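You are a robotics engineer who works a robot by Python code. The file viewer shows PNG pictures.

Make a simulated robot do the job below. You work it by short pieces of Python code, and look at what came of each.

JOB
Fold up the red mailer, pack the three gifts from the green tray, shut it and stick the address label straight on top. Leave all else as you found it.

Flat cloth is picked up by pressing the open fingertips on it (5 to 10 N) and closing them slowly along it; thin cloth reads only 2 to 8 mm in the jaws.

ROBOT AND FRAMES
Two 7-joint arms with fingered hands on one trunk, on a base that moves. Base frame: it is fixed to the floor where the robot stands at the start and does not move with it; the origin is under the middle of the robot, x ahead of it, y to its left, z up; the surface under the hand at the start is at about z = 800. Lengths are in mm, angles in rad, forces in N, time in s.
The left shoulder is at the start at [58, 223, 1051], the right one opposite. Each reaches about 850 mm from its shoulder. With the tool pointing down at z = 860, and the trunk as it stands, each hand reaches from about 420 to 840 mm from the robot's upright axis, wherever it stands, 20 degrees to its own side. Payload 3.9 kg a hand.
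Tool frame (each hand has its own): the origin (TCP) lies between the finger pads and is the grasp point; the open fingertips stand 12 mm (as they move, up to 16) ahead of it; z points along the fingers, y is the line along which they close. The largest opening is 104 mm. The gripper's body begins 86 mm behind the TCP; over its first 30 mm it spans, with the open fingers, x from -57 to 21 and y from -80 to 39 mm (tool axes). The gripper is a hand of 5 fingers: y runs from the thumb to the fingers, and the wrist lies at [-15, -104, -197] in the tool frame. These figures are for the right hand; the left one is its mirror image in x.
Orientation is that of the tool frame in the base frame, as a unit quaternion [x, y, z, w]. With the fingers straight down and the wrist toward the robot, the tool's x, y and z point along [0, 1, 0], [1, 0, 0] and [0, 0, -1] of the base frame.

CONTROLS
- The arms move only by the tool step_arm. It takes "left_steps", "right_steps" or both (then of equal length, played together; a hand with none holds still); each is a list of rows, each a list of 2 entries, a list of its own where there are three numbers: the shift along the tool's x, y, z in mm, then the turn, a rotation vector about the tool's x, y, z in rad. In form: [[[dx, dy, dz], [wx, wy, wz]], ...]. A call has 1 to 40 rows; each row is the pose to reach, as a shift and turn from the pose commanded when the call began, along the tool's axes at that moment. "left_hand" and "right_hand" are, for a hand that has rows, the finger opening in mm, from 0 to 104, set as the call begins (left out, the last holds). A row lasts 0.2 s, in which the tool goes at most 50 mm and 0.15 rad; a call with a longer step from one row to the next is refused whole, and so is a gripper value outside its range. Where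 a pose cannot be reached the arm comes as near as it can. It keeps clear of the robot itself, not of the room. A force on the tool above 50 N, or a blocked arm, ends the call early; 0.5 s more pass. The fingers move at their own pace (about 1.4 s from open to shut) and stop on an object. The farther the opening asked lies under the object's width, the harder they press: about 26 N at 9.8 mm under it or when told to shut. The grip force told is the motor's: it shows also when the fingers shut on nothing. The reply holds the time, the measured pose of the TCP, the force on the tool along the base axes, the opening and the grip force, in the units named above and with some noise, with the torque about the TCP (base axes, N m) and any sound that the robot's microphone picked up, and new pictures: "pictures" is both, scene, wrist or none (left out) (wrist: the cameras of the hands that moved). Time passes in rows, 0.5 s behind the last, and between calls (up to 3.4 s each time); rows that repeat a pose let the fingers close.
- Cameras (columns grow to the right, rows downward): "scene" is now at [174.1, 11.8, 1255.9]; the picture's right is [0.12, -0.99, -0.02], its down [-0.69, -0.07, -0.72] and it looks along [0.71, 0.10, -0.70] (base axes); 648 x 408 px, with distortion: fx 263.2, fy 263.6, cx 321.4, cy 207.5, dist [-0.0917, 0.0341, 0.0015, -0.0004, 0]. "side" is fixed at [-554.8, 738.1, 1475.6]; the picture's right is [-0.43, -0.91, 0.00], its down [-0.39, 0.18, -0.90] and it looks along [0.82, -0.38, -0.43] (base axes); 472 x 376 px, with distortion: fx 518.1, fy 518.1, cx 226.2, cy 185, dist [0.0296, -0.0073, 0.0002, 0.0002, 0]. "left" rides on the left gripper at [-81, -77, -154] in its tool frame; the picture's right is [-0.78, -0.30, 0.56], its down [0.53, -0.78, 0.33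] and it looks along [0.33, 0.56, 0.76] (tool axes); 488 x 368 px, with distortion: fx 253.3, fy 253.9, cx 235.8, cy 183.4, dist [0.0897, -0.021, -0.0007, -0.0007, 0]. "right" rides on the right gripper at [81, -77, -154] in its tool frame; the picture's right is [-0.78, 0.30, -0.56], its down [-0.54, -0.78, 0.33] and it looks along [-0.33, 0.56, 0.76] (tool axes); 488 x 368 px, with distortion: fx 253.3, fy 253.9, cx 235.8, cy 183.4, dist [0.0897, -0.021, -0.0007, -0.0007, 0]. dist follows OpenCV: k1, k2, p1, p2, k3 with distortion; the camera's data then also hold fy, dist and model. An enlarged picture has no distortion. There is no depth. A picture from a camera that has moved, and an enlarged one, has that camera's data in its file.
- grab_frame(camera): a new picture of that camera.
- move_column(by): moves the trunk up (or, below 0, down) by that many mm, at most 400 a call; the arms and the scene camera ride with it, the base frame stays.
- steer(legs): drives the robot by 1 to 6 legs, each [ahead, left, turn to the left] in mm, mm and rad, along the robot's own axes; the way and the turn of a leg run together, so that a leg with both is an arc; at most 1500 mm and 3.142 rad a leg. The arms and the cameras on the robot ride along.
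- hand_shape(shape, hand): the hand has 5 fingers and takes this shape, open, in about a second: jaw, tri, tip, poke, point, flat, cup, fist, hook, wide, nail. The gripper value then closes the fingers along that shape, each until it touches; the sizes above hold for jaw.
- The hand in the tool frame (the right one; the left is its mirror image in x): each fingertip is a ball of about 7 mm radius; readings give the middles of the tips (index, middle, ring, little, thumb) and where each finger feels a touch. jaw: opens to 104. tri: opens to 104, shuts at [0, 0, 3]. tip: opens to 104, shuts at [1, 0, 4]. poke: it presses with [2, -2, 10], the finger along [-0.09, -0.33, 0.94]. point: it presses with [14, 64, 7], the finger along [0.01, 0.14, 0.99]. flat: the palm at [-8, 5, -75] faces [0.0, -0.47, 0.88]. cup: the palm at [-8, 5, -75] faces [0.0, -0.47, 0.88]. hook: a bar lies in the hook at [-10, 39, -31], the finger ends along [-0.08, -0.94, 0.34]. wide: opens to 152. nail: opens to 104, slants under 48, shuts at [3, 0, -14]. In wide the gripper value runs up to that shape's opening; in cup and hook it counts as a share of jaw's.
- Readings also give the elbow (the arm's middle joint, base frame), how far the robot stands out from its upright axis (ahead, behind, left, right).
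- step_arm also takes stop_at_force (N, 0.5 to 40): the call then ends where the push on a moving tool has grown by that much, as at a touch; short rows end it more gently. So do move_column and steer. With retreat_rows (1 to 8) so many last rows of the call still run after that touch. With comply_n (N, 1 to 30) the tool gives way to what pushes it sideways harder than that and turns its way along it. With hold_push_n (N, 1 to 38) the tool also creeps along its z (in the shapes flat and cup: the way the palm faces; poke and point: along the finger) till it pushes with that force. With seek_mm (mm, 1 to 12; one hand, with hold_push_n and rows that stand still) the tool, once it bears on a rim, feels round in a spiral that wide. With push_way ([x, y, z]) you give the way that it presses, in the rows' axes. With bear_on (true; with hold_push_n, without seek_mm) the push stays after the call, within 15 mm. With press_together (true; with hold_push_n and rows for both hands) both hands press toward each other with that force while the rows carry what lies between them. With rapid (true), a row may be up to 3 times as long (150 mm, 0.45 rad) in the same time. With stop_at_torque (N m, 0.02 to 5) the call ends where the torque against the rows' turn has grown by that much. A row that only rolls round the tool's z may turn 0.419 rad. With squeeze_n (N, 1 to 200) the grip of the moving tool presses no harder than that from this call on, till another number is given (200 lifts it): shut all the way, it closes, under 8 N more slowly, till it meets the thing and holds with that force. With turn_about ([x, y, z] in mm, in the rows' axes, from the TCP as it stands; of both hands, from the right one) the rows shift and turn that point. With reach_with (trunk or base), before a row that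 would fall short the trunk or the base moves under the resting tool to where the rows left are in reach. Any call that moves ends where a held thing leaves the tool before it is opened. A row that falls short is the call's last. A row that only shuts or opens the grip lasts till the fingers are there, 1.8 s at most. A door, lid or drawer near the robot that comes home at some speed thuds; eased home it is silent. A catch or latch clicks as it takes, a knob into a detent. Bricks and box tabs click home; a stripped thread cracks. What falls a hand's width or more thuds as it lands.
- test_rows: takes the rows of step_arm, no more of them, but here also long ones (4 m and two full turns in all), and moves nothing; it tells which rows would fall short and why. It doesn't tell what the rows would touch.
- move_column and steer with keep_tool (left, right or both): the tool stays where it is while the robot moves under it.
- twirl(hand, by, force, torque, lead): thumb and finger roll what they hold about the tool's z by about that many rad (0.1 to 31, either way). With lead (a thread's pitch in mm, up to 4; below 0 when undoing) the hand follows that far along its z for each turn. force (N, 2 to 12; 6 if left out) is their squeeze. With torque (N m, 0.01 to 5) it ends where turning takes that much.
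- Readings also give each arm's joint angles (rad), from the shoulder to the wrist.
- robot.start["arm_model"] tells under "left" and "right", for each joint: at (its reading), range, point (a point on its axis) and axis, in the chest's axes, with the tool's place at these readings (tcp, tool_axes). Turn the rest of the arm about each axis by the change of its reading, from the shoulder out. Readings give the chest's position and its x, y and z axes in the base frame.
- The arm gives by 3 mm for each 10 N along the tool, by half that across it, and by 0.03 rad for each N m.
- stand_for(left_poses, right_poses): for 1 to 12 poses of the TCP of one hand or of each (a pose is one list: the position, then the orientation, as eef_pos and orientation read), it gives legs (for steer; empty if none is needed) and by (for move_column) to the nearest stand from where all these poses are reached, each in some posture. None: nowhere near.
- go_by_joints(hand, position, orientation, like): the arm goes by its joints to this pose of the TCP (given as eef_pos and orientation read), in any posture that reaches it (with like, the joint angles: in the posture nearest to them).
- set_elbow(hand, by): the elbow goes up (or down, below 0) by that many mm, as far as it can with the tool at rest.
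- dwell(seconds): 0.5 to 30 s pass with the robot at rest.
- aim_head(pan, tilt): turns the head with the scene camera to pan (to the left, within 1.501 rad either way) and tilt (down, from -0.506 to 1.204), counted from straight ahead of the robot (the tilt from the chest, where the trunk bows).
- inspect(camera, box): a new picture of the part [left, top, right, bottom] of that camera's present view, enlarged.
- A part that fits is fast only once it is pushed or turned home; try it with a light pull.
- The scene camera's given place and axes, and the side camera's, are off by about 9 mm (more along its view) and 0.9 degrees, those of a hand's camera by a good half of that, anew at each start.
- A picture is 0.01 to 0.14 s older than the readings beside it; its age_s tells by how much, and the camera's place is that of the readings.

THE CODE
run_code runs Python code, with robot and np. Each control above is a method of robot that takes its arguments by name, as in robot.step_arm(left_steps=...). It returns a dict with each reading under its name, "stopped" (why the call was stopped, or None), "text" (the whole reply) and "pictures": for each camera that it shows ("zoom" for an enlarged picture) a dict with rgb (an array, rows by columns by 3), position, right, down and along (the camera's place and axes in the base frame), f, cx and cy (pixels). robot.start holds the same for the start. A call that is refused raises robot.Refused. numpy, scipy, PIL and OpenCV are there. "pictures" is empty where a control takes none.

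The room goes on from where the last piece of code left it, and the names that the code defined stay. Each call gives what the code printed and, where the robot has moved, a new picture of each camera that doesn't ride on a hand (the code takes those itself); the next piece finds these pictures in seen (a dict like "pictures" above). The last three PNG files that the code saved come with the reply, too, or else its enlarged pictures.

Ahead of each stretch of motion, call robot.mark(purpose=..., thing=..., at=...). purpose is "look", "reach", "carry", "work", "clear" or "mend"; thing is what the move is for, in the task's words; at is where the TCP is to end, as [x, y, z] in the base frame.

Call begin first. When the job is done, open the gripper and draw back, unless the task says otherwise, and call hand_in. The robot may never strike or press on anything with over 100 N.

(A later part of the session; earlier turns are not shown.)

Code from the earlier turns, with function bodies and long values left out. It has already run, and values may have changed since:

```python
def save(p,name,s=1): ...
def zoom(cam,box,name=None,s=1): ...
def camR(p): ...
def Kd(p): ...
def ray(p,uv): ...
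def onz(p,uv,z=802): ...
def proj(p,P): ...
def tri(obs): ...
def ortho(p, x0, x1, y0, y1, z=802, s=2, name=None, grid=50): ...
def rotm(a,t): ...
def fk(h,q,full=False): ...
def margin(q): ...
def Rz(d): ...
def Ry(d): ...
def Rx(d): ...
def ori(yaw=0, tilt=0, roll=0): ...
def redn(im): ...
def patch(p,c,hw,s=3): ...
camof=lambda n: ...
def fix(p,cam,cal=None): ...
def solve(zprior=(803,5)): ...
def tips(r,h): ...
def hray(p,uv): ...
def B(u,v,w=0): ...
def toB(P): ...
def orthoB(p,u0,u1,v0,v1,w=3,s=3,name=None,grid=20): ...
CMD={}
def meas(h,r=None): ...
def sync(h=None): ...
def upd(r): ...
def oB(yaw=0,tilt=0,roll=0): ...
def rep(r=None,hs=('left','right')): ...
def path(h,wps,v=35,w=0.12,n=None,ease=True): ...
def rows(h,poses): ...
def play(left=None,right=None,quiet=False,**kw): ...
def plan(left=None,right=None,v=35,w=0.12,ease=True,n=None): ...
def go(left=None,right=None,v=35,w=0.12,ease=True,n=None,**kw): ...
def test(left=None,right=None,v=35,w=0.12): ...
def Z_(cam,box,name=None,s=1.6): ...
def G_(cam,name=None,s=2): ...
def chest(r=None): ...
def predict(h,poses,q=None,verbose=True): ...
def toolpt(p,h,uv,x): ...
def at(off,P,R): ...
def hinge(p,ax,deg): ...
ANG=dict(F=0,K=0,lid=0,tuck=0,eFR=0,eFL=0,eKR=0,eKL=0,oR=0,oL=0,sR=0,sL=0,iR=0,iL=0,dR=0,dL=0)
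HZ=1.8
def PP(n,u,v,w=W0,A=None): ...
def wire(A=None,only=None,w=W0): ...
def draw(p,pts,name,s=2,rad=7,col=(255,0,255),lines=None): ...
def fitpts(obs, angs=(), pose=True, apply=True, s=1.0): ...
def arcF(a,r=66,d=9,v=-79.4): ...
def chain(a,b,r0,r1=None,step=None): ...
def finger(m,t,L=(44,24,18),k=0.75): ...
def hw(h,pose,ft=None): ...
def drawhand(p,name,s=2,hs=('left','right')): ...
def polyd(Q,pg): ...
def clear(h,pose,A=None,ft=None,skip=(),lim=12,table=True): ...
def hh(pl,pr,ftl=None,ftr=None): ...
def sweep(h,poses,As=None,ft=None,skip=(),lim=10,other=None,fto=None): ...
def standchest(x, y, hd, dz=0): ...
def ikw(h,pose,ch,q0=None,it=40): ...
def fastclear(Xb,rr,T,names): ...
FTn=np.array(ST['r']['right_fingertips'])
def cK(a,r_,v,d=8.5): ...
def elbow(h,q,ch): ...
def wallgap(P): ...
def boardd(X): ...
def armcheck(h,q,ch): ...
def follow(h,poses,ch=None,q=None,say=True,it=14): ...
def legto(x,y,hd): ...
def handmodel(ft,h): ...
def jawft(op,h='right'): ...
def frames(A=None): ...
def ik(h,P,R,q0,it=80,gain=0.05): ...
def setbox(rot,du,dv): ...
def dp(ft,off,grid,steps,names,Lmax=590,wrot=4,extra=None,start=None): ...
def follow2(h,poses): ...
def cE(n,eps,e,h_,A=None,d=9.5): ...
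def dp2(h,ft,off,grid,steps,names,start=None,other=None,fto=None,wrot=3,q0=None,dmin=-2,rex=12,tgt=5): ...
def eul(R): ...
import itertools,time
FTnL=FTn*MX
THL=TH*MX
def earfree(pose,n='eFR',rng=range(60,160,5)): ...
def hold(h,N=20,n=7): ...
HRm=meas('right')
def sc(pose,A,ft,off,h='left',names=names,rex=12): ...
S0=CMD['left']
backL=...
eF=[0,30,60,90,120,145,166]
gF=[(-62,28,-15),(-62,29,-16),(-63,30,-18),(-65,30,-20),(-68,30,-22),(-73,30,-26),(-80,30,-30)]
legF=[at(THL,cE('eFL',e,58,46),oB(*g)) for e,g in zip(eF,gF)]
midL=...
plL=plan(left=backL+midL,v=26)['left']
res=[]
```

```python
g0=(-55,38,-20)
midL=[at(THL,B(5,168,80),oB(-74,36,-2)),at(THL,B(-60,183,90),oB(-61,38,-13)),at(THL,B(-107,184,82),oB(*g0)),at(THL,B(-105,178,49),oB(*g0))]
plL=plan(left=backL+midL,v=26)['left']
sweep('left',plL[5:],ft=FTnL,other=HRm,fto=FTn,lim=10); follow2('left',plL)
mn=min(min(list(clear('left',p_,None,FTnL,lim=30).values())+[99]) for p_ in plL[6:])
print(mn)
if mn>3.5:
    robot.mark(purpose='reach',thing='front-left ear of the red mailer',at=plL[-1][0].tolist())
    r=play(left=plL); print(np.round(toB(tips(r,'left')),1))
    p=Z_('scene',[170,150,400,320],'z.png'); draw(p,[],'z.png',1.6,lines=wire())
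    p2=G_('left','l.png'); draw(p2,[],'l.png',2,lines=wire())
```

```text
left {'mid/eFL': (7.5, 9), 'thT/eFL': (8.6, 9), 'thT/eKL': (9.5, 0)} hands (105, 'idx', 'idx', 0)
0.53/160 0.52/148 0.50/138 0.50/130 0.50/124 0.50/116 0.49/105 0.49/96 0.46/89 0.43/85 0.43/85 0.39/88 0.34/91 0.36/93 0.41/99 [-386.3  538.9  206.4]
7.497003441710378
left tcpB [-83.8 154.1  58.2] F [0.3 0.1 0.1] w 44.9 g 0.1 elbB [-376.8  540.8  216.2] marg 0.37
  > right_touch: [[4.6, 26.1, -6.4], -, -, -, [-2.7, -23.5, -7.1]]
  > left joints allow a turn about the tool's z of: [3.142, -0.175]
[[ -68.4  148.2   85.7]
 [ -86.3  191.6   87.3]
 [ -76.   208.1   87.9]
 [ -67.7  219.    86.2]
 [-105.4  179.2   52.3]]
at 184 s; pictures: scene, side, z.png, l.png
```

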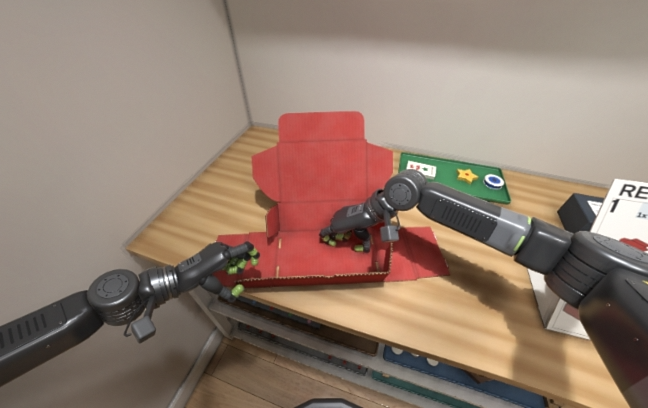

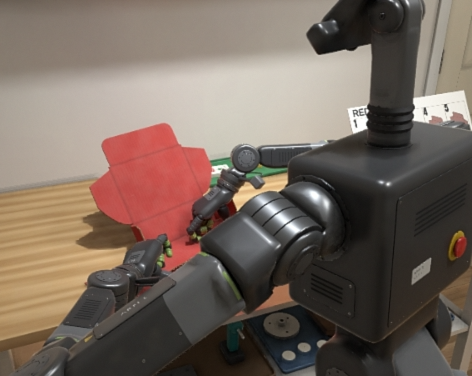

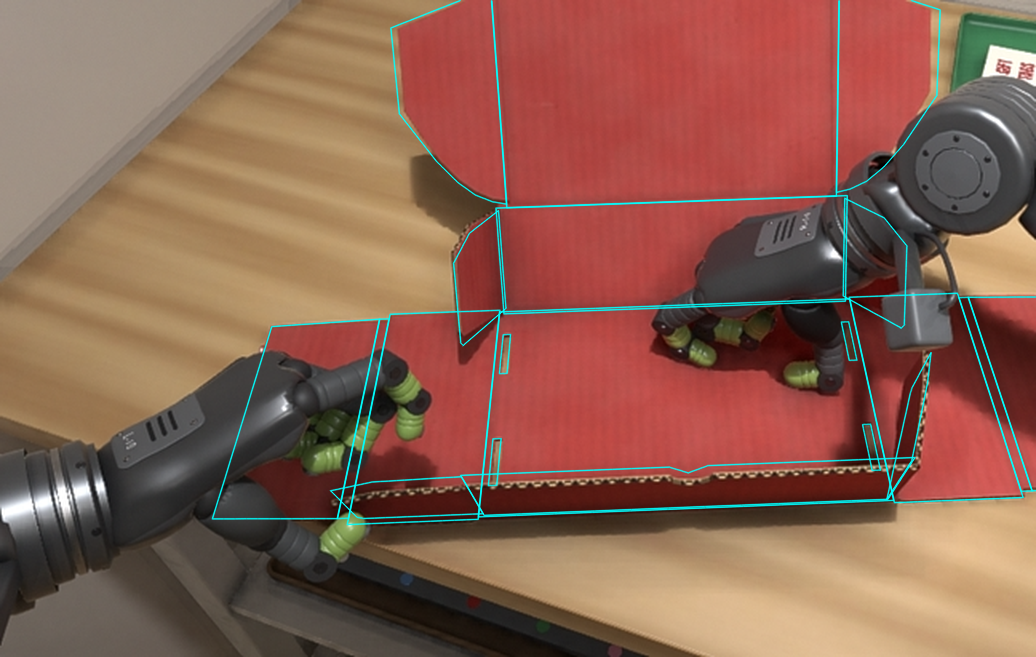

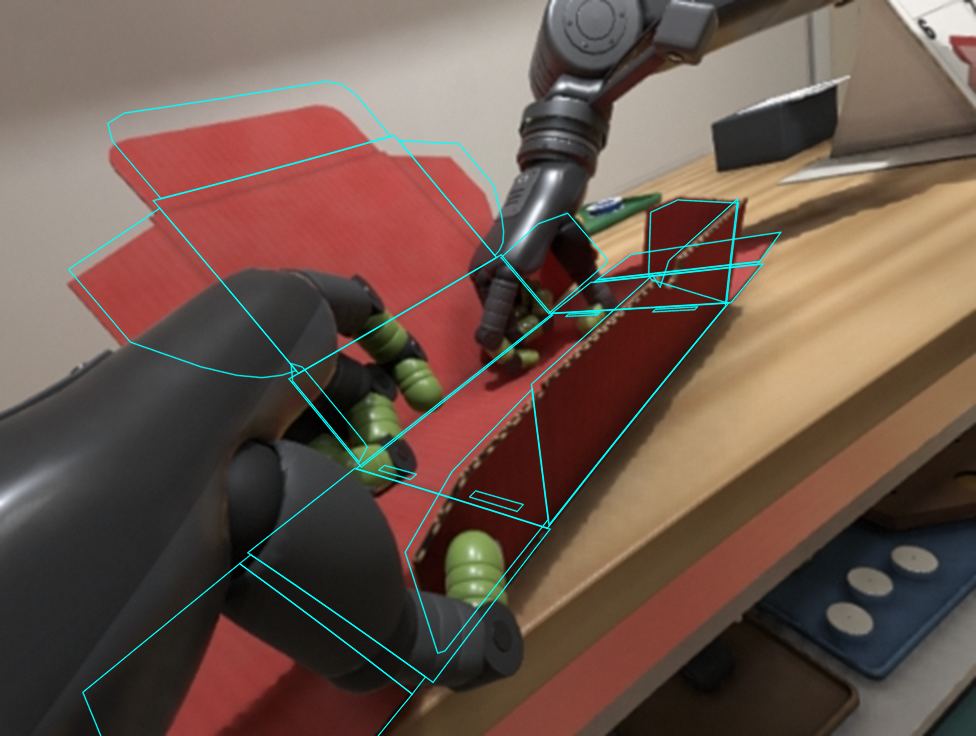

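```python
ANG['K']=54; ANG['F']=75
eF=[0,30,60,90,120,143,160]; Fs=[79,80,79,77,74,71,69]
gF=[g0,(-57,37,-20),(-60,35,-21),(-64,33,-22),(-68,32,-24),(-73,32,-27),(-78,32,-30)]
legF=[at(THL,cE('eFL',e,58,48,{'F':f}),oB(*g)) for e,g,f in zip(eF,gF,Fs)]
for e,p_,f in zip(eF,legF,Fs): print(e,toB(p_[0]+p_[1]@THL).round(),sc(p_,{'eFL':e,'F':f},FTnL,THL),hh(p_,HRm,FTnL,FTn))
follow2('left',legF)
robot.mark(purpose='work',thing='front-left ear of the red mailer',at=legF[-1][0].tolist())
r=go(left=legF,v=15); rep(r,['right']); print(np.round(toB(tips(r,'left')),1))
p=Z_('scene',[200,180,400,320],'z.png'); draw(p,[],'z.png',1.6,lines=wire({'eFL':160,'F':69}))
p2=G_('left','l.png'); draw(p2,[],'l.png',2,lines=wire({'eFL':160,'F':69}))
```

```text
0 [-95. 176.  47.] (7.3, 'th') (148, 'idx', 'idx')
30 [-64. 173.  53.] (11.2, 'th') (133, 'idx', 'idx')
60 [-41. 155.  58.] (10.4, 'mid') (110, 'idx', 'idx')
90 [-31. 127.  62.] (11.4, 'th') (83, 'idx', 'idx')
120 [-37.  97.  63.] (8.1, 'th') (55, 'idx', 'palm')
143 [-52.  77.  61.] (4.8, 'th') (42, 'idx', 'palm')
160 [-67.  67.  57.] (2.3, 'th') (45, 'idx', 'palm')
0.43/95 0.50/92 0.58/93 0.65/99 0.68/107 0.65/115 0.61/123 [-238.2  457.2  177.1]
left tcpB [-56.4  34.7  61.3] F [-0.3  0.2  0.4] w 44.3 g 0.0 elbB [-235.8  454.8  174.7] marg 0.63
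  > left_touch: [-, -, -, -, [-7.1, -33.3, -8.6]]
  > right_touch: [[4.8, 25.8, -7.1], -, -, -, [-4.1, -24.1, -6.5]]
  > left joints allow a turn about the tool's z of: [2.618, -0.349]
right tcpB [ 17.8 -45.2  -3.1] F [-3.8  0.7 17.9] w 43.8 g 0.1 elbB [-189.7 -377.1  205.2] marg 0.96
  > left_touch: [-, -, -, -, [-7.1, -33.3, -8.6]]
  > right_touch: [[4.8, 25.8, -7.1], -, -, -, [-4.1, -24.1, -6.5]]
  > left joints allow a turn about the tool's z of: [2.618, -0.349]
[[-40.2  21.2  85.5]
 [-36.9  67.9  89.2]
 [-20.6  78.4  87.3]
 [ -8.9  84.7  83.7]
 [-65.7  67.   59. ]]
at 187 s; pictures: scene, side, z.png, l.png
```

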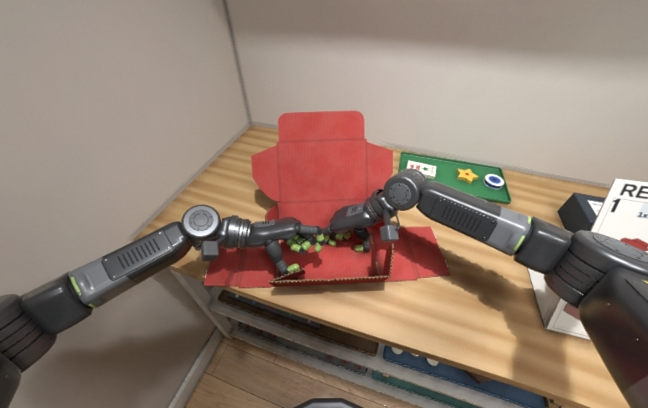

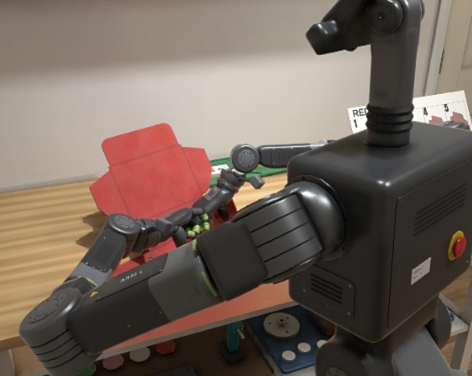

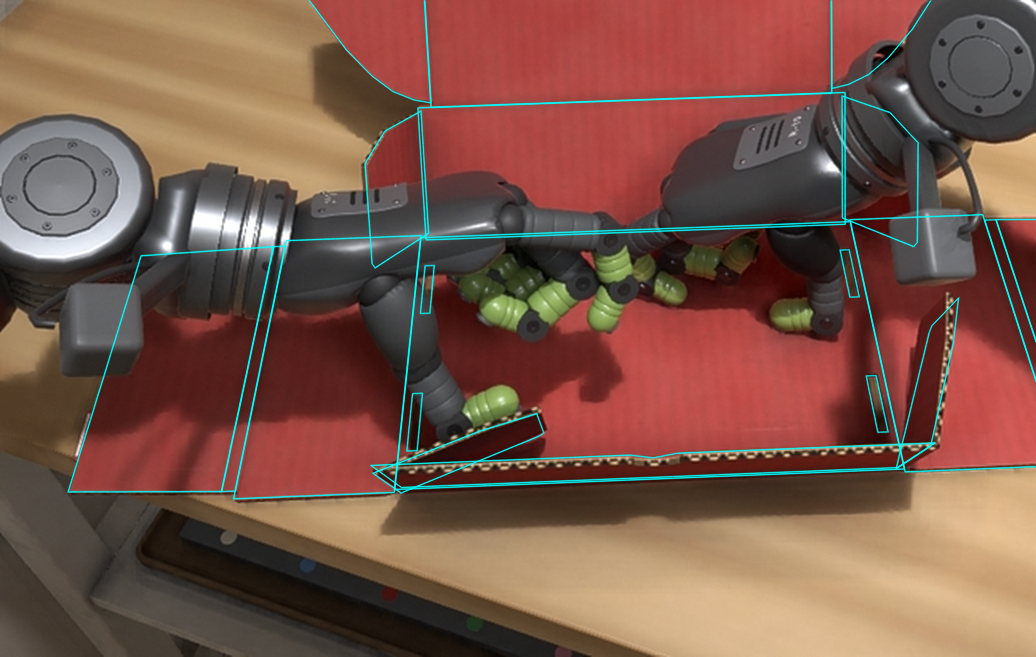

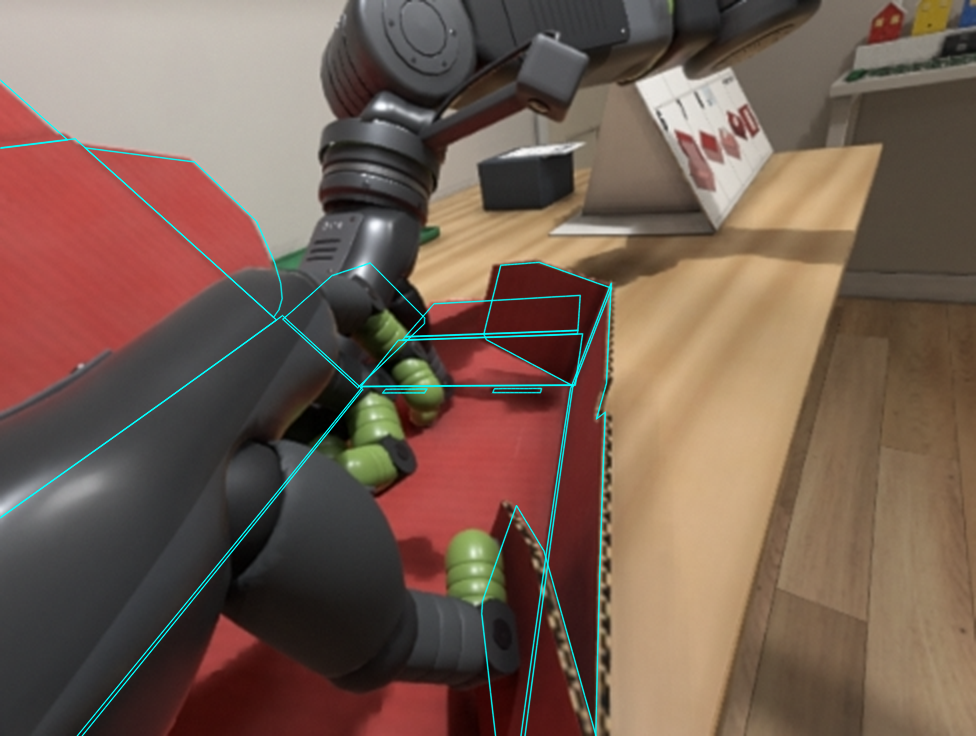

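```python
ANG['F']=69; ANG['eFL']=79
sync('left'); S0=CMD['left']
def sideA(o,s,i,side='L'): return {'o'+side:o,'s'+side:s,'i'+side:i}
def cI(o,s,i,u,d,side='L',off=9.0):   # point off the outer face of the inner panel, d from its crease
    sg=1 if side=='L' else -1
    return PP('i'+side,u,sg*(203+d),HZ-off,sideA(o,s,i,side))
edge_u=lambda v: -72.5+0.381*(v-226)
gW=(-58,36,-18)
legW=[at(THL,B(-64,70,90),oB(-74,33,-27)),at(THL,B(-98,74,96),oB(-66,35,-22)),at(THL,B(-117,80,84),oB(*gW)),at(THL,B(-113,84,61),oB(*gW))]
legW2=[at(THL,B(-100,86,62),oB(*gW)),at(THL,B(-88,88,62),oB(*gW))]
ps=plan(left=legW,v=18)['left']; sweep('left',ps[2:],ft=FTnL,other=HRm,fto=FTn,lim=12); follow2('left',ps)
for p_,f in zip(legW2,(78,88)): print(sc(p_,{'F':f},FTnL,THL))
for g in [(-110,29,0),(-100,29,0),(-90,29,0),(-80,29,0),(-90,29,-10),(-90,22,-10),(-70,29,-10),(-60,29,-10)]:
    pose=at(THL,B(-70,263,-9),oB(*g)); q,m=ikw('left',pose,chest(),None,80)
    print(g,round(m,2),round(armcheck('left',q,chest())),toB(elbow('left',q,chest())).round(),{k:round(v,1) for k,v in clear('left',pose,None,FTnL,lim=10).items()})
Am,nm=handmodel(FTnL,'left'); print(np.round(Am[(nm=='th')|(nm=='thT')],1))
```

```text
left {'thT/F': (3.8, 4), 'th/F': (6.7, 5), 'lit/eFL': (9.9, 5), 'litT/eFL': (11.3, 5)} hands (66, 'idx', 'palm', 0)
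0.65/118 0.68/112 0.61/105 0.46/93 0.33/82 0.25/92 0.27/93 0.31/94 [-306.2  514.1  197.7]
(7.5, 'th')
(6.5, 'th')
(-110, 29, 0) 0.54 104 [-283.  494.  182.] {'th/iL': np.float64(-0.4), 'thT/iL': np.float64(1.8)}
(-100, 29, 0) 0.51 98 [-305.  509.  188.] {'th/iL': np.float64(-0.4), 'idxT/iL': np.float64(9.5), 'thT/iL': np.float64(1.8)}
(-90, 29, 0) 0.48 94 [-327.  522.  196.] {'th/iL': np.float64(-0.4), 'idxT/iL': np.float64(8.5), 'thT/iL': np.float64(1.8)}
(-80, 29, 0) 0.44 90 [-346.  533.  206.] {'th/iL': np.float64(-0.3), 'idxT/iL': np.float64(8.5), 'thT/iL': np.float64(1.8)}
(-90, 29, -10) 0.48 97 [-309.  512.  191.] {'ring/iL': np.float64(7.8), 'mid/iL': np.float64(8.1), 'th/iL': np.float64(-0.4), 'idxT/iL': np.float64(8.1), 'thT/iL': np.float64(1.8)}
(-90, 22, -10) 0.59 92 [-301.  514.  202.] {'idx/oL': np.float64(7.2), 'idxT/oL': np.float64(7.4), 'idx/sL': np.float64(5.4), 'idxT/sL': np.float64(3.0), 'ring/iL': np.float64(5.9), 'idx/iL': np.float64(5.4), 'mid/iL': np.float64(5.3), 'th/iL': np.float64(-1.9), 'idxT/iL': np.float64(1.7), 'thT/iL': np.float64(1.8), 'mid/table': np.float64(8.3), 'ring/table': np.float64(8.9), 'idx/table': np.float64(8.4), 'idxT/table': np.float64(4.7)}
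(-70, 29, -10) 0.43 91 [-352.  534.  206.] {'ring/iL': np.float64(7.8), 'mid/iL': np.float64(8.1), 'th/iL': np.float64(0.2), 'idxT/iL': np.float64(8.1), 'thT/iL': np.float64(1.8)}
(-60, 29, -10) 0.43 91 [-370.  542.  213.] {'ring/iL': np.float64(7.8), 'mid/iL': np.float64(8.1), 'th/iL': np.float64(0.9), 'idxT/iL': np.float64(8.1), 'thT/iL': np.float64(1.8)}
[[  -0.   -33.  -100.    18. ]
 [  -0.   -38.3  -90.2   16.5]
 [  -0.   -43.6  -80.5   15. ]
 [  -0.   -49.   -70.8   13.5]
 [  -0.   -54.3  -61.    12. ]
 [  -0.   -54.3  -61.    11. ]
 [  -0.1  -53.4  -53.3   10.6]
 [  -0.2  -52.4  -45.6   10.2]
 [  -0.4  -51.4  -38.     9.9]
 [  -0.5  -50.5  -30.3    9.5]
 [  -0.5  -50.5  -30.3    9. ]
 [  -0.5  -45.2  -26.6    8.6]
 [  -0.5  -40.   -22.8    8.2]
 [  -0.5  -34.8  -19.     7.9]
 [  -0.5  -29.5  -15.3    7.5]]
at 187 s; pictures: none, as the robot has not moved
```

```python
namesL=['base','F','K','lid','dL','eKL','eFL','oL','sL','iL']
seq=[(2,0,0,-66,60),(20,0,0,-56,60),(45,0,0,-42,60),(70,0,0,-35,60),(90,0,0,-32,60),(90,10,15,-32,60),(90,20,30,-32,60),(90,30,45,-32,60)]
def AA(o,s,i): return {**sideA(o,s,i),'F':79,'eFL':max(79,o),'eKL':max(75,o)}
for tl in [(38,38,36,33,30,30,32,35),(38,34,28,25,25,28,32,38)]:
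  for yaw in (-100,-85):
    out=[];poses=[]
    for (o,s,i,u,d),t_ in zip(seq,tl):
        pose=at(THL,cI(o,s,i,u,d),oB(yaw,t_,0)); poses.append(pose); out.append((sc(pose,AA(o,s,i),FTnL,THL,names=namesL),hh(pose,HRm,FTnL,FTn)[0]))
    print(yaw,out); follow2('left',poses)
print([toB(cI(*x)).round().tolist() for x in seq])
```

```text
-100 [((-16.1, 'th'), 213), ((4.1, 'th'), 209), ((8.3, 'th'), 196), ((11.0, 'th'), 164), ((11.9, 'th'), 131), ((11.2, 'th'), 113), ((8.0, 'th'), 94), ((2.7, 'th'), 73)]
0.42/108 0.43/103 0.47/100 0.56/104 0.67/114 0.71/123 0.72/134 0.71/145 [-211.2  422.5  167.6]
-85 [((-16.1, 'th'), 205), ((4.2, 'th'), 202), ((8.4, 'th'), 190), ((10.4, 'ring'), 158), ((12.0, 'th'), 126), ((11.4, 'th'), 107), ((8.1, 'th'), 87), ((2.7, 'th'), 66)]
0.41/108 0.43/102 0.51/96 0.66/96 0.66/104 0.65/111 0.66/121 0.69/132 [-236.1  446.2  163.8]
-100 [((-16.1, 'th'), 213), ((3.3, 'th'), 206), ((7.0, 'th'), 188), ((10.2, 'th'), 156), ((11.7, 'th'), 127), ((11.4, 'th'), 112), ((8.0, 'th'), 94), ((2.0, 'th'), 76)]
0.42/108 0.47/99 0.57/94 0.67/101 0.73/113 0.73/123 0.72/134 0.67/147 [-215.6  422.1  161. ]
-85 [((-16.1, 'th'), 205), ((3.3, 'th'), 198), ((7.1, 'th'), 180), ((10.1, 'ring'), 149), ((11.3, 'ring'), 121), ((11.5, 'th'), 105), ((8.1, 'th'), 87), ((2.0, 'th'), 69)]
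0.41/108 0.48/97 0.65/90 0.67/93 0.65/104 0.65/112 0.66/123 0.70/137 [-243.4  444.3  152.9]
[[-66.0, 263.0, -2.0], [-56.0, 258.0, 42.0], [-42.0, 228.0, 96.0], [-35.0, 178.0, 132.0], [-32.0, 130.0, 144.0], [-32.0, 103.0, 142.0], [-32.0, 79.0, 129.0], [-32.0, 62.0, 107.0]]
at 187 s; pictures: none, as the robot has not moved
```

```python
legW=[at(THL,B(-64,70,92),oB(-74,33,-27)),at(THL,B(-98,74,99),oB(-66,35,-22)),at(THL,B(-120,80,86),oB(*gW)),at(THL,B(-116,84,62),oB(*gW))]
robot.mark(purpose='work',thing='front wall of the red mailer (set upright)',at=legW2[-1][0].tolist())
r=go(left=legW+legW2,v=16); print(np.round(toB(tips(r,'left')),1)[4])
pW=G_('left','l0.png'); draw(pW,[],'l0.png',2,lines=wire({'F':88}))
ANG['F']=79
gC=(-98,38,0)
legC=[at(THL,B(-108,105,63),oB(-60,37,-16)),at(THL,B(-114,185,52),oB(-76,38,-8)),at(THL,B(-102,255,16),oB(-93,38,-2)),at(THL,B(-94,270,-11),oB(*gC))]
ps=plan(left=legC,v=26)['left']; sweep('left',ps[1:],ft=FTnL,other=HRm,fto=FTn,lim=12); follow2('left',ps)
```

```text
left tcpB [-69.   62.7  64.5] F [-1.3 -0.3  0.2] w 44.8 g 0.1 elbB [-286.1  512.8  214.9] marg 0.38
  > left_touch: [-, -, -, -, [4.2, -25.9, -13.0]]
  > right_touch: [[5.6, 25.8, -5.3], -, -, -, [-4.0, -24.2, -6.5]]
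  > left joints allow a turn about the tool's z of: [0.0, 0.0]
[-90.4  90.   59.3]
left {'ring/eFL': (6.1, 0), 'mid/F': (8.5, 0), 'idxT/F': (9.4, 2), 'lit/eFL': (9.5, 0), 'ring/F': (10.3, 0), 'mid/eFL': (10.5, 1), 'idxT/eFL': (11.6, 2)} hands (114, 'idx', 'palm', 0)
0.35/83 0.34/74 0.38/71 0.38/69 0.38/69 0.38/69 0.38/69 0.38/71 0.39/73 0.39/76 [-263.9  517.2  290.8]
at 190 s; pictures: scene, side, l0.png
```

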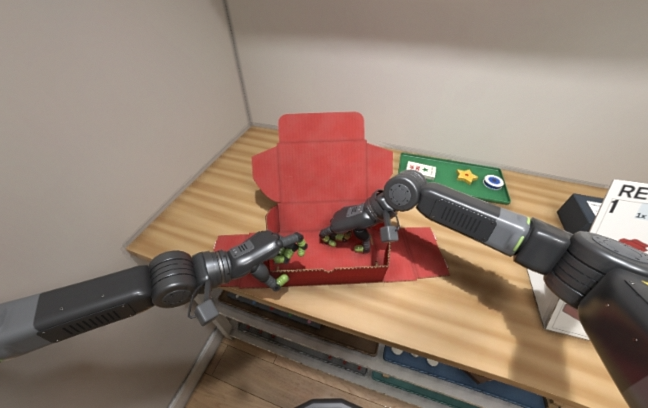

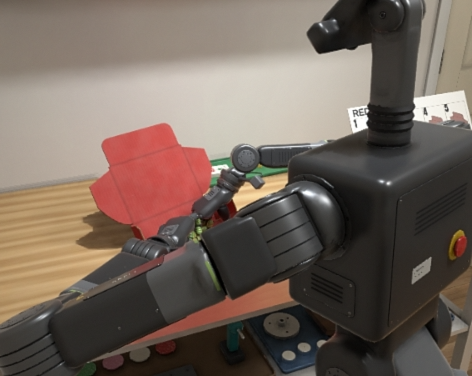

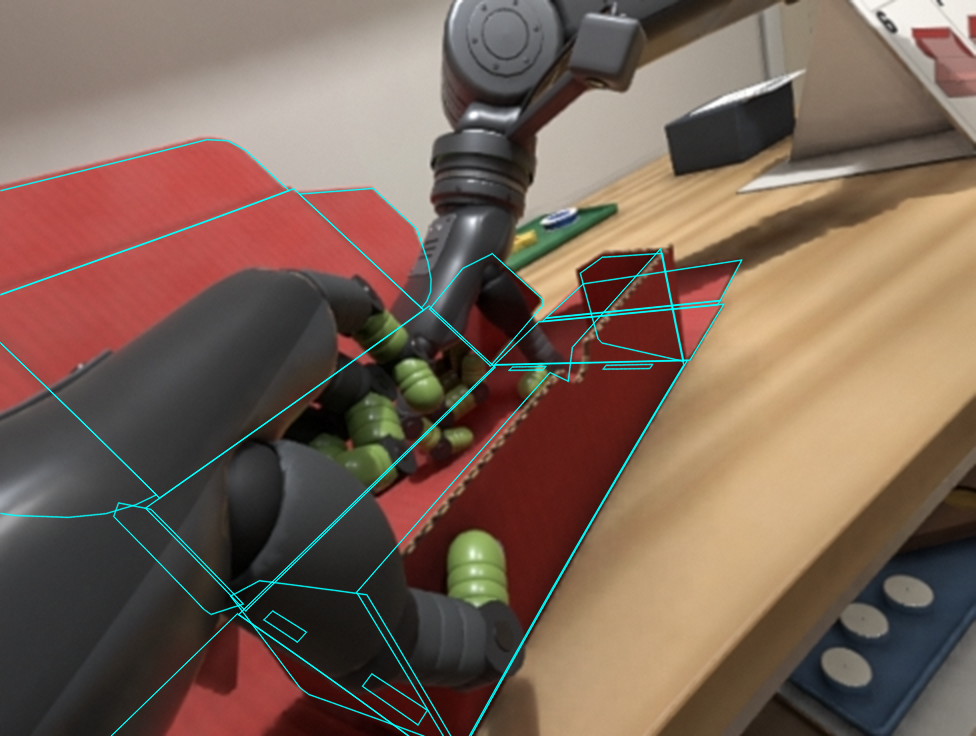

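```python
robot.mark(purpose='reach',thing='left side panel of the red mailer',at=legC[-1][0].tolist())
r=go(left=legC,v=26); print(np.round(toB(tips(r,'left')),1))
pC=G_('left','l.png'); draw(pC,[],'l.png',2,lines=wire()+[[B(edge_u(v),v,0.3) for v in (100,226,330)]])
p=Z_('scene',[150,200,330,320],'z.png'); draw(p,[],'z.png',1.6,lines=wire()+[[B(edge_u(v),v,0.3) for v in (100,226,330)]])
```

```text
left tcpB [-101.   237.5   -5.9] F [-0.3 -0.1 -0.3] w 44.6 g 0.0 elbB [-265.8  519.9  292. ] marg 0.40
  > right_touch: [[5.2, 25.8, -5.8], -, -, -, [-3.9, -24.1, -6.6]]
  > left joints allow a turn about the tool's z of: [6.109, -4.712]
[[-103.7  224.    23.1]
 [ -88.5  268.2   28.1]
 [ -71.   273.5   34.8]
 [ -57.7  275.9   37.8]
 [ -97.9  270.   -12.5]]
at 193 s; pictures: scene, side, l.png, z.png
```

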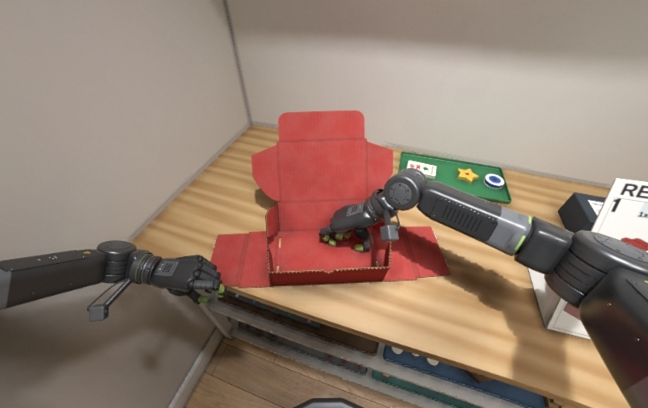

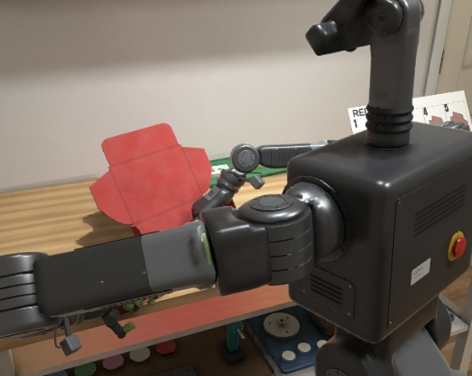

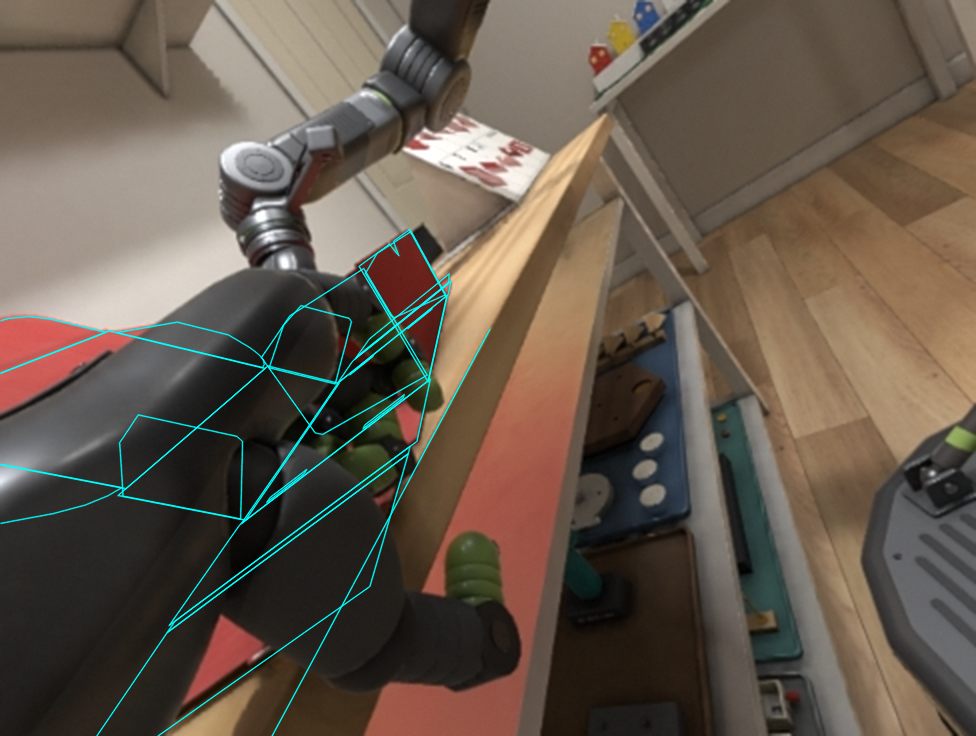

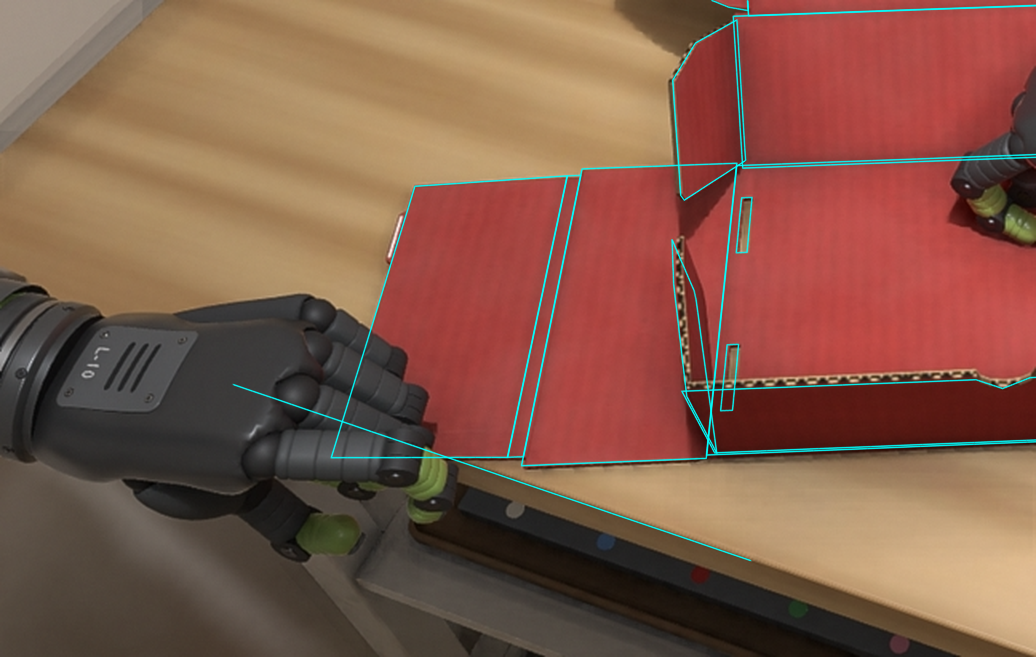

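```python
ANG['F']=82; sync('left')
gU=(-101,38,0)
r=go(left=[at(THL,B(-76,265,-12),oB(-100,38,0)),at(THL,B(-68,263.5,-11),oB(*gU))],v=9,stop_at_force=4); print(np.round(toB(tips(r,'left')),1)[4])
th=toB(tips(r,'left'))[4]
if not r['stopped'] and th[0]>-73:
    robot.mark(purpose='work',thing='left side wall of the red mailer',at=at(THL,cI(90,0,0,-32,60),oB(-95,30,0))[0].tolist())
    r=go(left=[at(THL,B(-68,263.5,6),oB(*gU)),at(THL,B(-62,262,20),oB(-100,38,0)),at(THL,cI(20,0,0,-50,60),oB(-98,38,0))],v=12); print(np.round(toB(tips(r,'left')),1)[4]); rep(r,['right'])
pC=G_('left','l.png'); draw(pC,[],'l.png',2,lines=wire({'oL':20}))
p=Z_('scene',[150,180,330,300],'z.png'); draw(p,[],'z.png',1.6,lines=wire({'oL':20}))
```

```text
left tcpB [-72.8 232.   -4.9] F [-0.2 -0.4  0.4] w 44.6 g 0.0 elbB [-242.9  504.   282.6] marg 0.43
  > right_touch: [[5.0, 26.1, -6.6], -, -, -, [-4.4, -24.9, -6.9]]
  > left joints allow a turn about the tool's z of: [4.712, -4.887]
[-68.2 264.2 -11.8]
left tcpB [-53.8 227.1  48.6] F [-0.7  0.4 -0.9] w 43.7 g 0.0 elbB [-251.6  510.   304.3] marg 0.46
  > left_touch: [-, -, -, -, [-1.1, -24.5, -18.0]]
  > right_touch: [[5.6, 25.9, -6.5], -, -, -, [-4.1, -25.0, -6.7]]
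  > left joints allow a turn about the tool's z of: [4.538, -1.222]
[-50.7 259.5  41.7]
right tcpB [ 17.6 -45.   -3.1] F [-3.  -1.8 18.6] w 43.0 g 0.0 elbB [-187.6 -380.8  200.9] marg 0.96
  > left_touch: [-, -, -, -, [-1.1, -24.5, -18.0]]
  > right_touch: [[5.6, 25.9, -6.5], -, -, -, [-4.1, -25.0, -6.7]]
  > left joints allow a turn about the tool's z of: [4.538, -1.222]
at 197 s; pictures: scene, side, l.png, z.png
```

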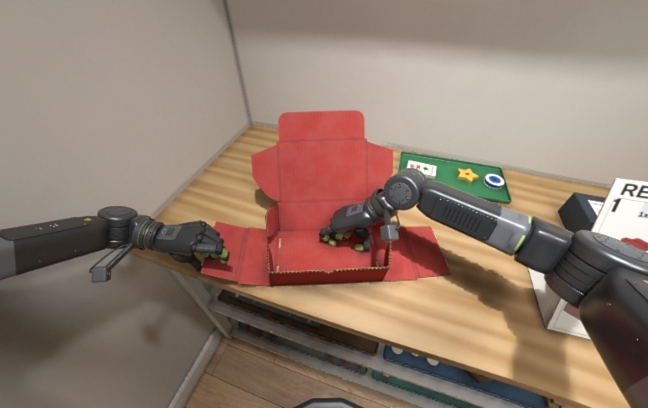

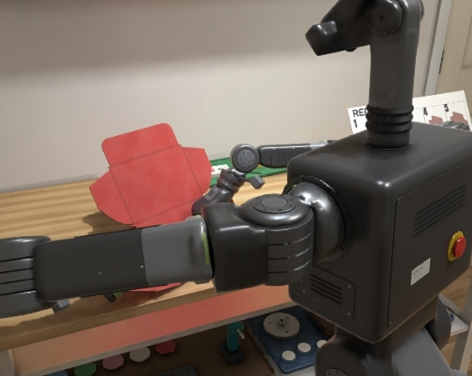

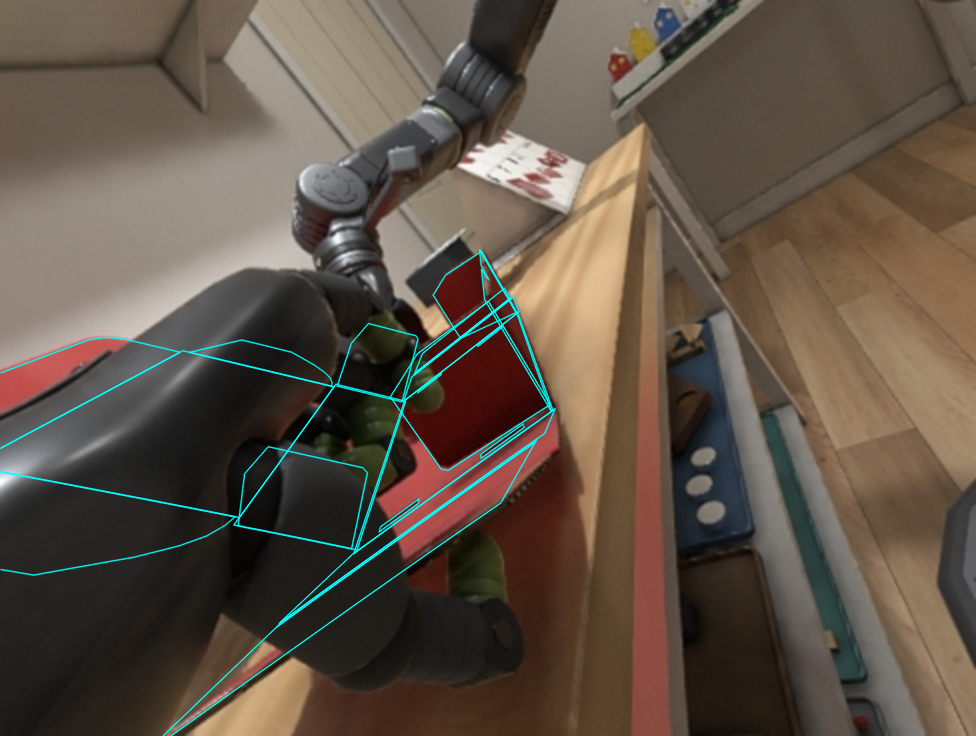

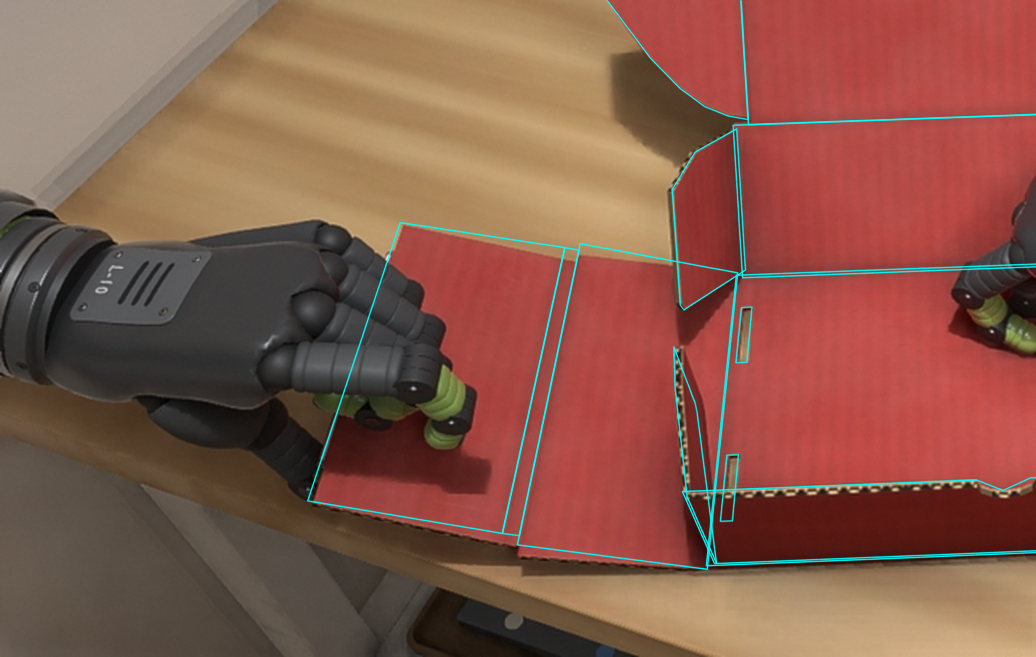

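```python
fitpts([(p,(401,224),'iL',(71,276)),(p,(581,259),'oL',(78,196.5)),(p,(519,556),'oL',(-78,196.5))],('oL','iL'),pose=False,apply=False,s=1.6)
wp=[at(THL,cI(o,s,i,u,d),oB(*g)) for (o,s,i,u,d,g) in [(28,7,8,-44,59,(-96,37,0)),(48,8,9,-38,57,(-95,34,0)),(66,9,10,-34,56,(-95,31,0))]]
print([toB(P+R@THL).round().tolist() for P,R in wp])
r=go(left=wp,v=17); print(np.round(toB(tips(r,'left')),1)[4]); rep(r,['right'])
A_=AA(66,9,10); A_['F']=82
pC=G_('left','l.png'); draw(pC,[],'l.png',2,lines=wire(A_))
p=Z_('scene',[170,150,350,300],'z.png'); draw(p,[],'z.png',1.6,lines=wire(A_))
```

```text
box [434.1 333.8 800. ] 17.87 {'oL': 11.8, 'iL': 16.3} res [1.1 1.8 1.5]
[[-44.0, 242.0, 75.0], [-38.0, 207.0, 111.0], [-34.0, 167.0, 132.0]]
left tcpB [-35.6 135.3 135.4] F [-0.4  1.1 -1.2] w 44.3 g 0.0 elbB [-228.5  494.1  358.2] marg 0.46
  > left_touch: [-, -, -, -, [1.7, -24.5, -7.4]]
  > right_touch: [[5.2, 24.7, -6.5], -, -, -, [-4.0, -23.3, -6.1]]
  > left joints allow a turn about the tool's z of: [5.061, -0.873]
[-33.7 167.1 133. ]
right tcpB [ 17.6 -45.3  -3.2] F [-4.3 -1.2 17.8] w 43.6 g 0.0 elbB [-190.9 -376.8  203.9] marg 0.97
  > left_touch: [-, -, -, -, [1.7, -24.5, -7.4]]
  > right_touch: [[5.2, 24.7, -6.5], -, -, -, [-4.0, -23.3, -6.1]]
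  > left joints allow a turn about the tool's z of: [5.061, -0.873]
at 199 s; pictures: scene, side, l.png, z.png
```

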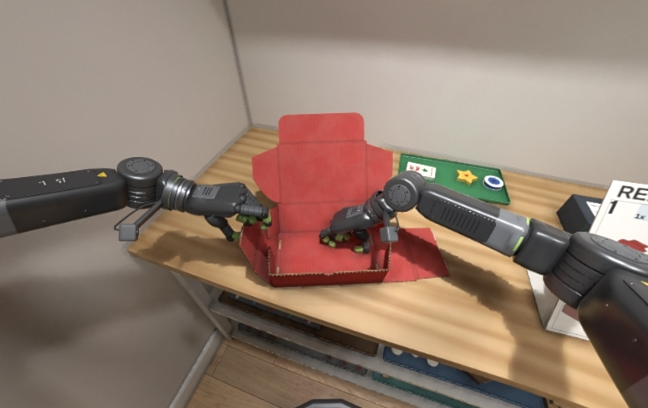

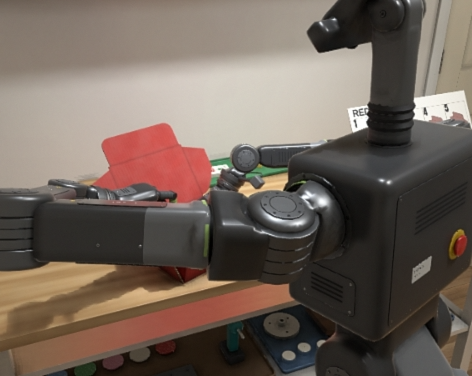

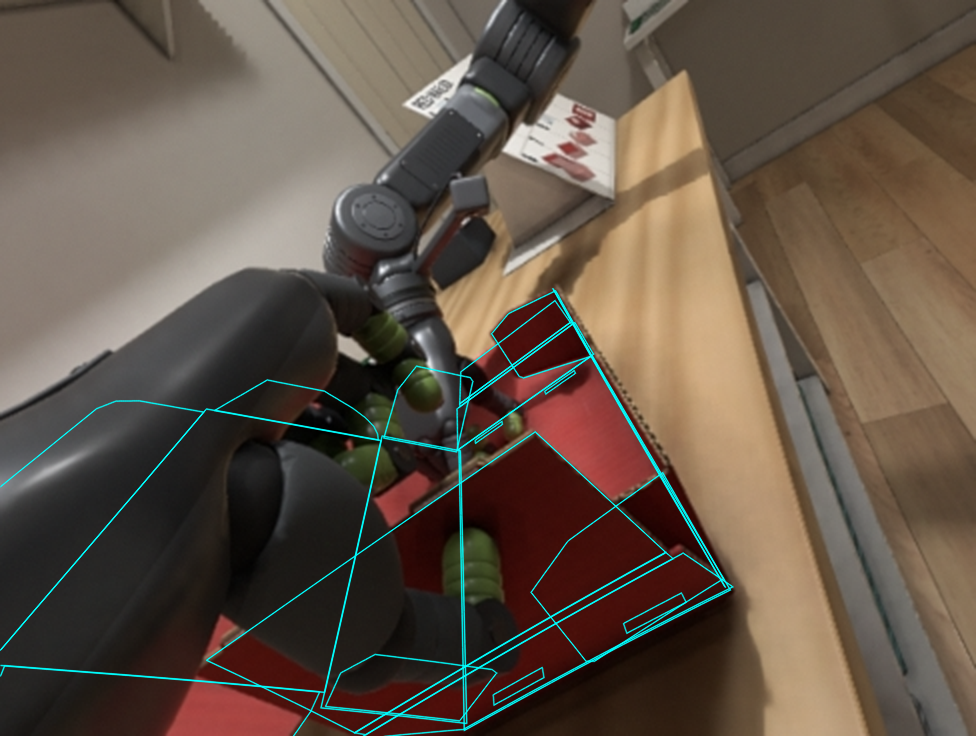

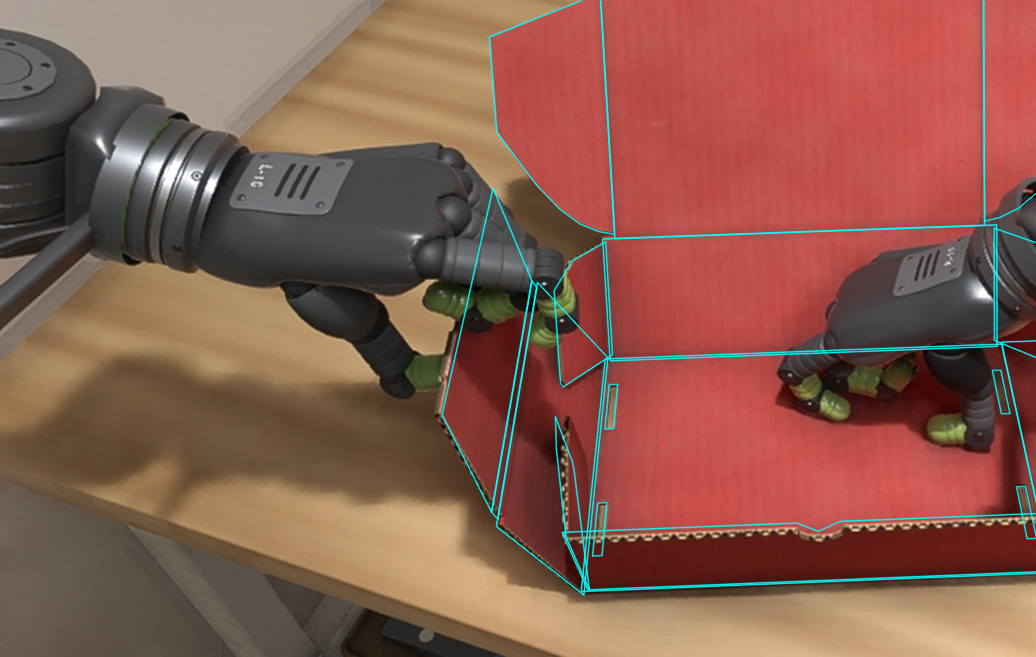

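```python
ANG['F']=79
wp=[at(THL,cI(o,s,i,u,d),oB(*g)) for (o,s,i,u,d,g) in [(86,10,12,-32,55,(-95,31,0))]]
wp2=[at(THL,cI(o,s,i,u,d),oB(*g)) for (o,s,i,u,d,g) in [(89,16,24,-32,54,(-95,33,0)),(89,22,38,-32,54,(-95,37,0)),(89,28,52,-32,54,(-95,42,0))]]
print([toB(P+R@THL).round().tolist() for P,R in wp+wp2]); print([hh(x,HRm,FTnL,FTn) for x in wp2])
r=go(left=wp+wp2,v=12,stop_at_force=6); print(np.round(toB(tips(r,'left')),1)[4]); rep(r,['right'])
A_=AA(89,28,52)
pC=G_('left','l.png'); draw(pC,[],'l.png',2,lines=wire(A_))
p=Z_('scene',[220,170,380,300],'z.png'); draw(p,[],'z.png',1.6,lines=wire(A_))
pR=G_('right','r.png')
```

```text
[[-32.0, 117.0, 139.0], [-32.0, 94.0, 131.0], [-32.0, 78.0, 119.0], [-32.0, 68.0, 102.0]]
[(101, 'idxT', 'palm'), (88, 'idxT', 'palm'), (76, 'idxT', 'palm')]
left tcpB [-31.9  39.5 115.9] F [2.1 1.3 3.2] w 45.2 g 0.0 elbB [-186.8  453.9  308.4] marg 0.66
  > left_touch: [-, -, -, -, [3.3, -32.7, -7.3]]
  > right_touch: [[5.3, 25.7, -5.9], -, -, -, [-4.0, -24.5, -7.1]]
  > left joints allow a turn about the tool's z of: [6.283, -4.189]
  > stopped in row 11 (left hand): the force on the tool changed by as much as was asked; the commanded pose now lies on the row's line, as far along as the tool got
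[-30.5  72.4 107.8]
right tcpB [ 17.6 -45.1  -3.2] F [-3.8 -1.7 17.8] w 43.4 g 0.0 elbB [-190.9 -376.8  203.9] marg 0.97
  > left_touch: [-, -, -, -, [3.3, -32.7, -7.3]]
  > right_touch: [[5.3, 25.7, -5.9], -, -, -, [-4.0, -24.5, -7.1]]
  > left joints allow a turn about the tool's z of: [6.283, -4.189]
  > stopped in row 11 (left hand): the force on the tool changed by as much as was asked; the commanded pose now lies on the row's line, as far along as the tool got
at 204 s; pictures: scene, side, l.png, z.png, r.png
```

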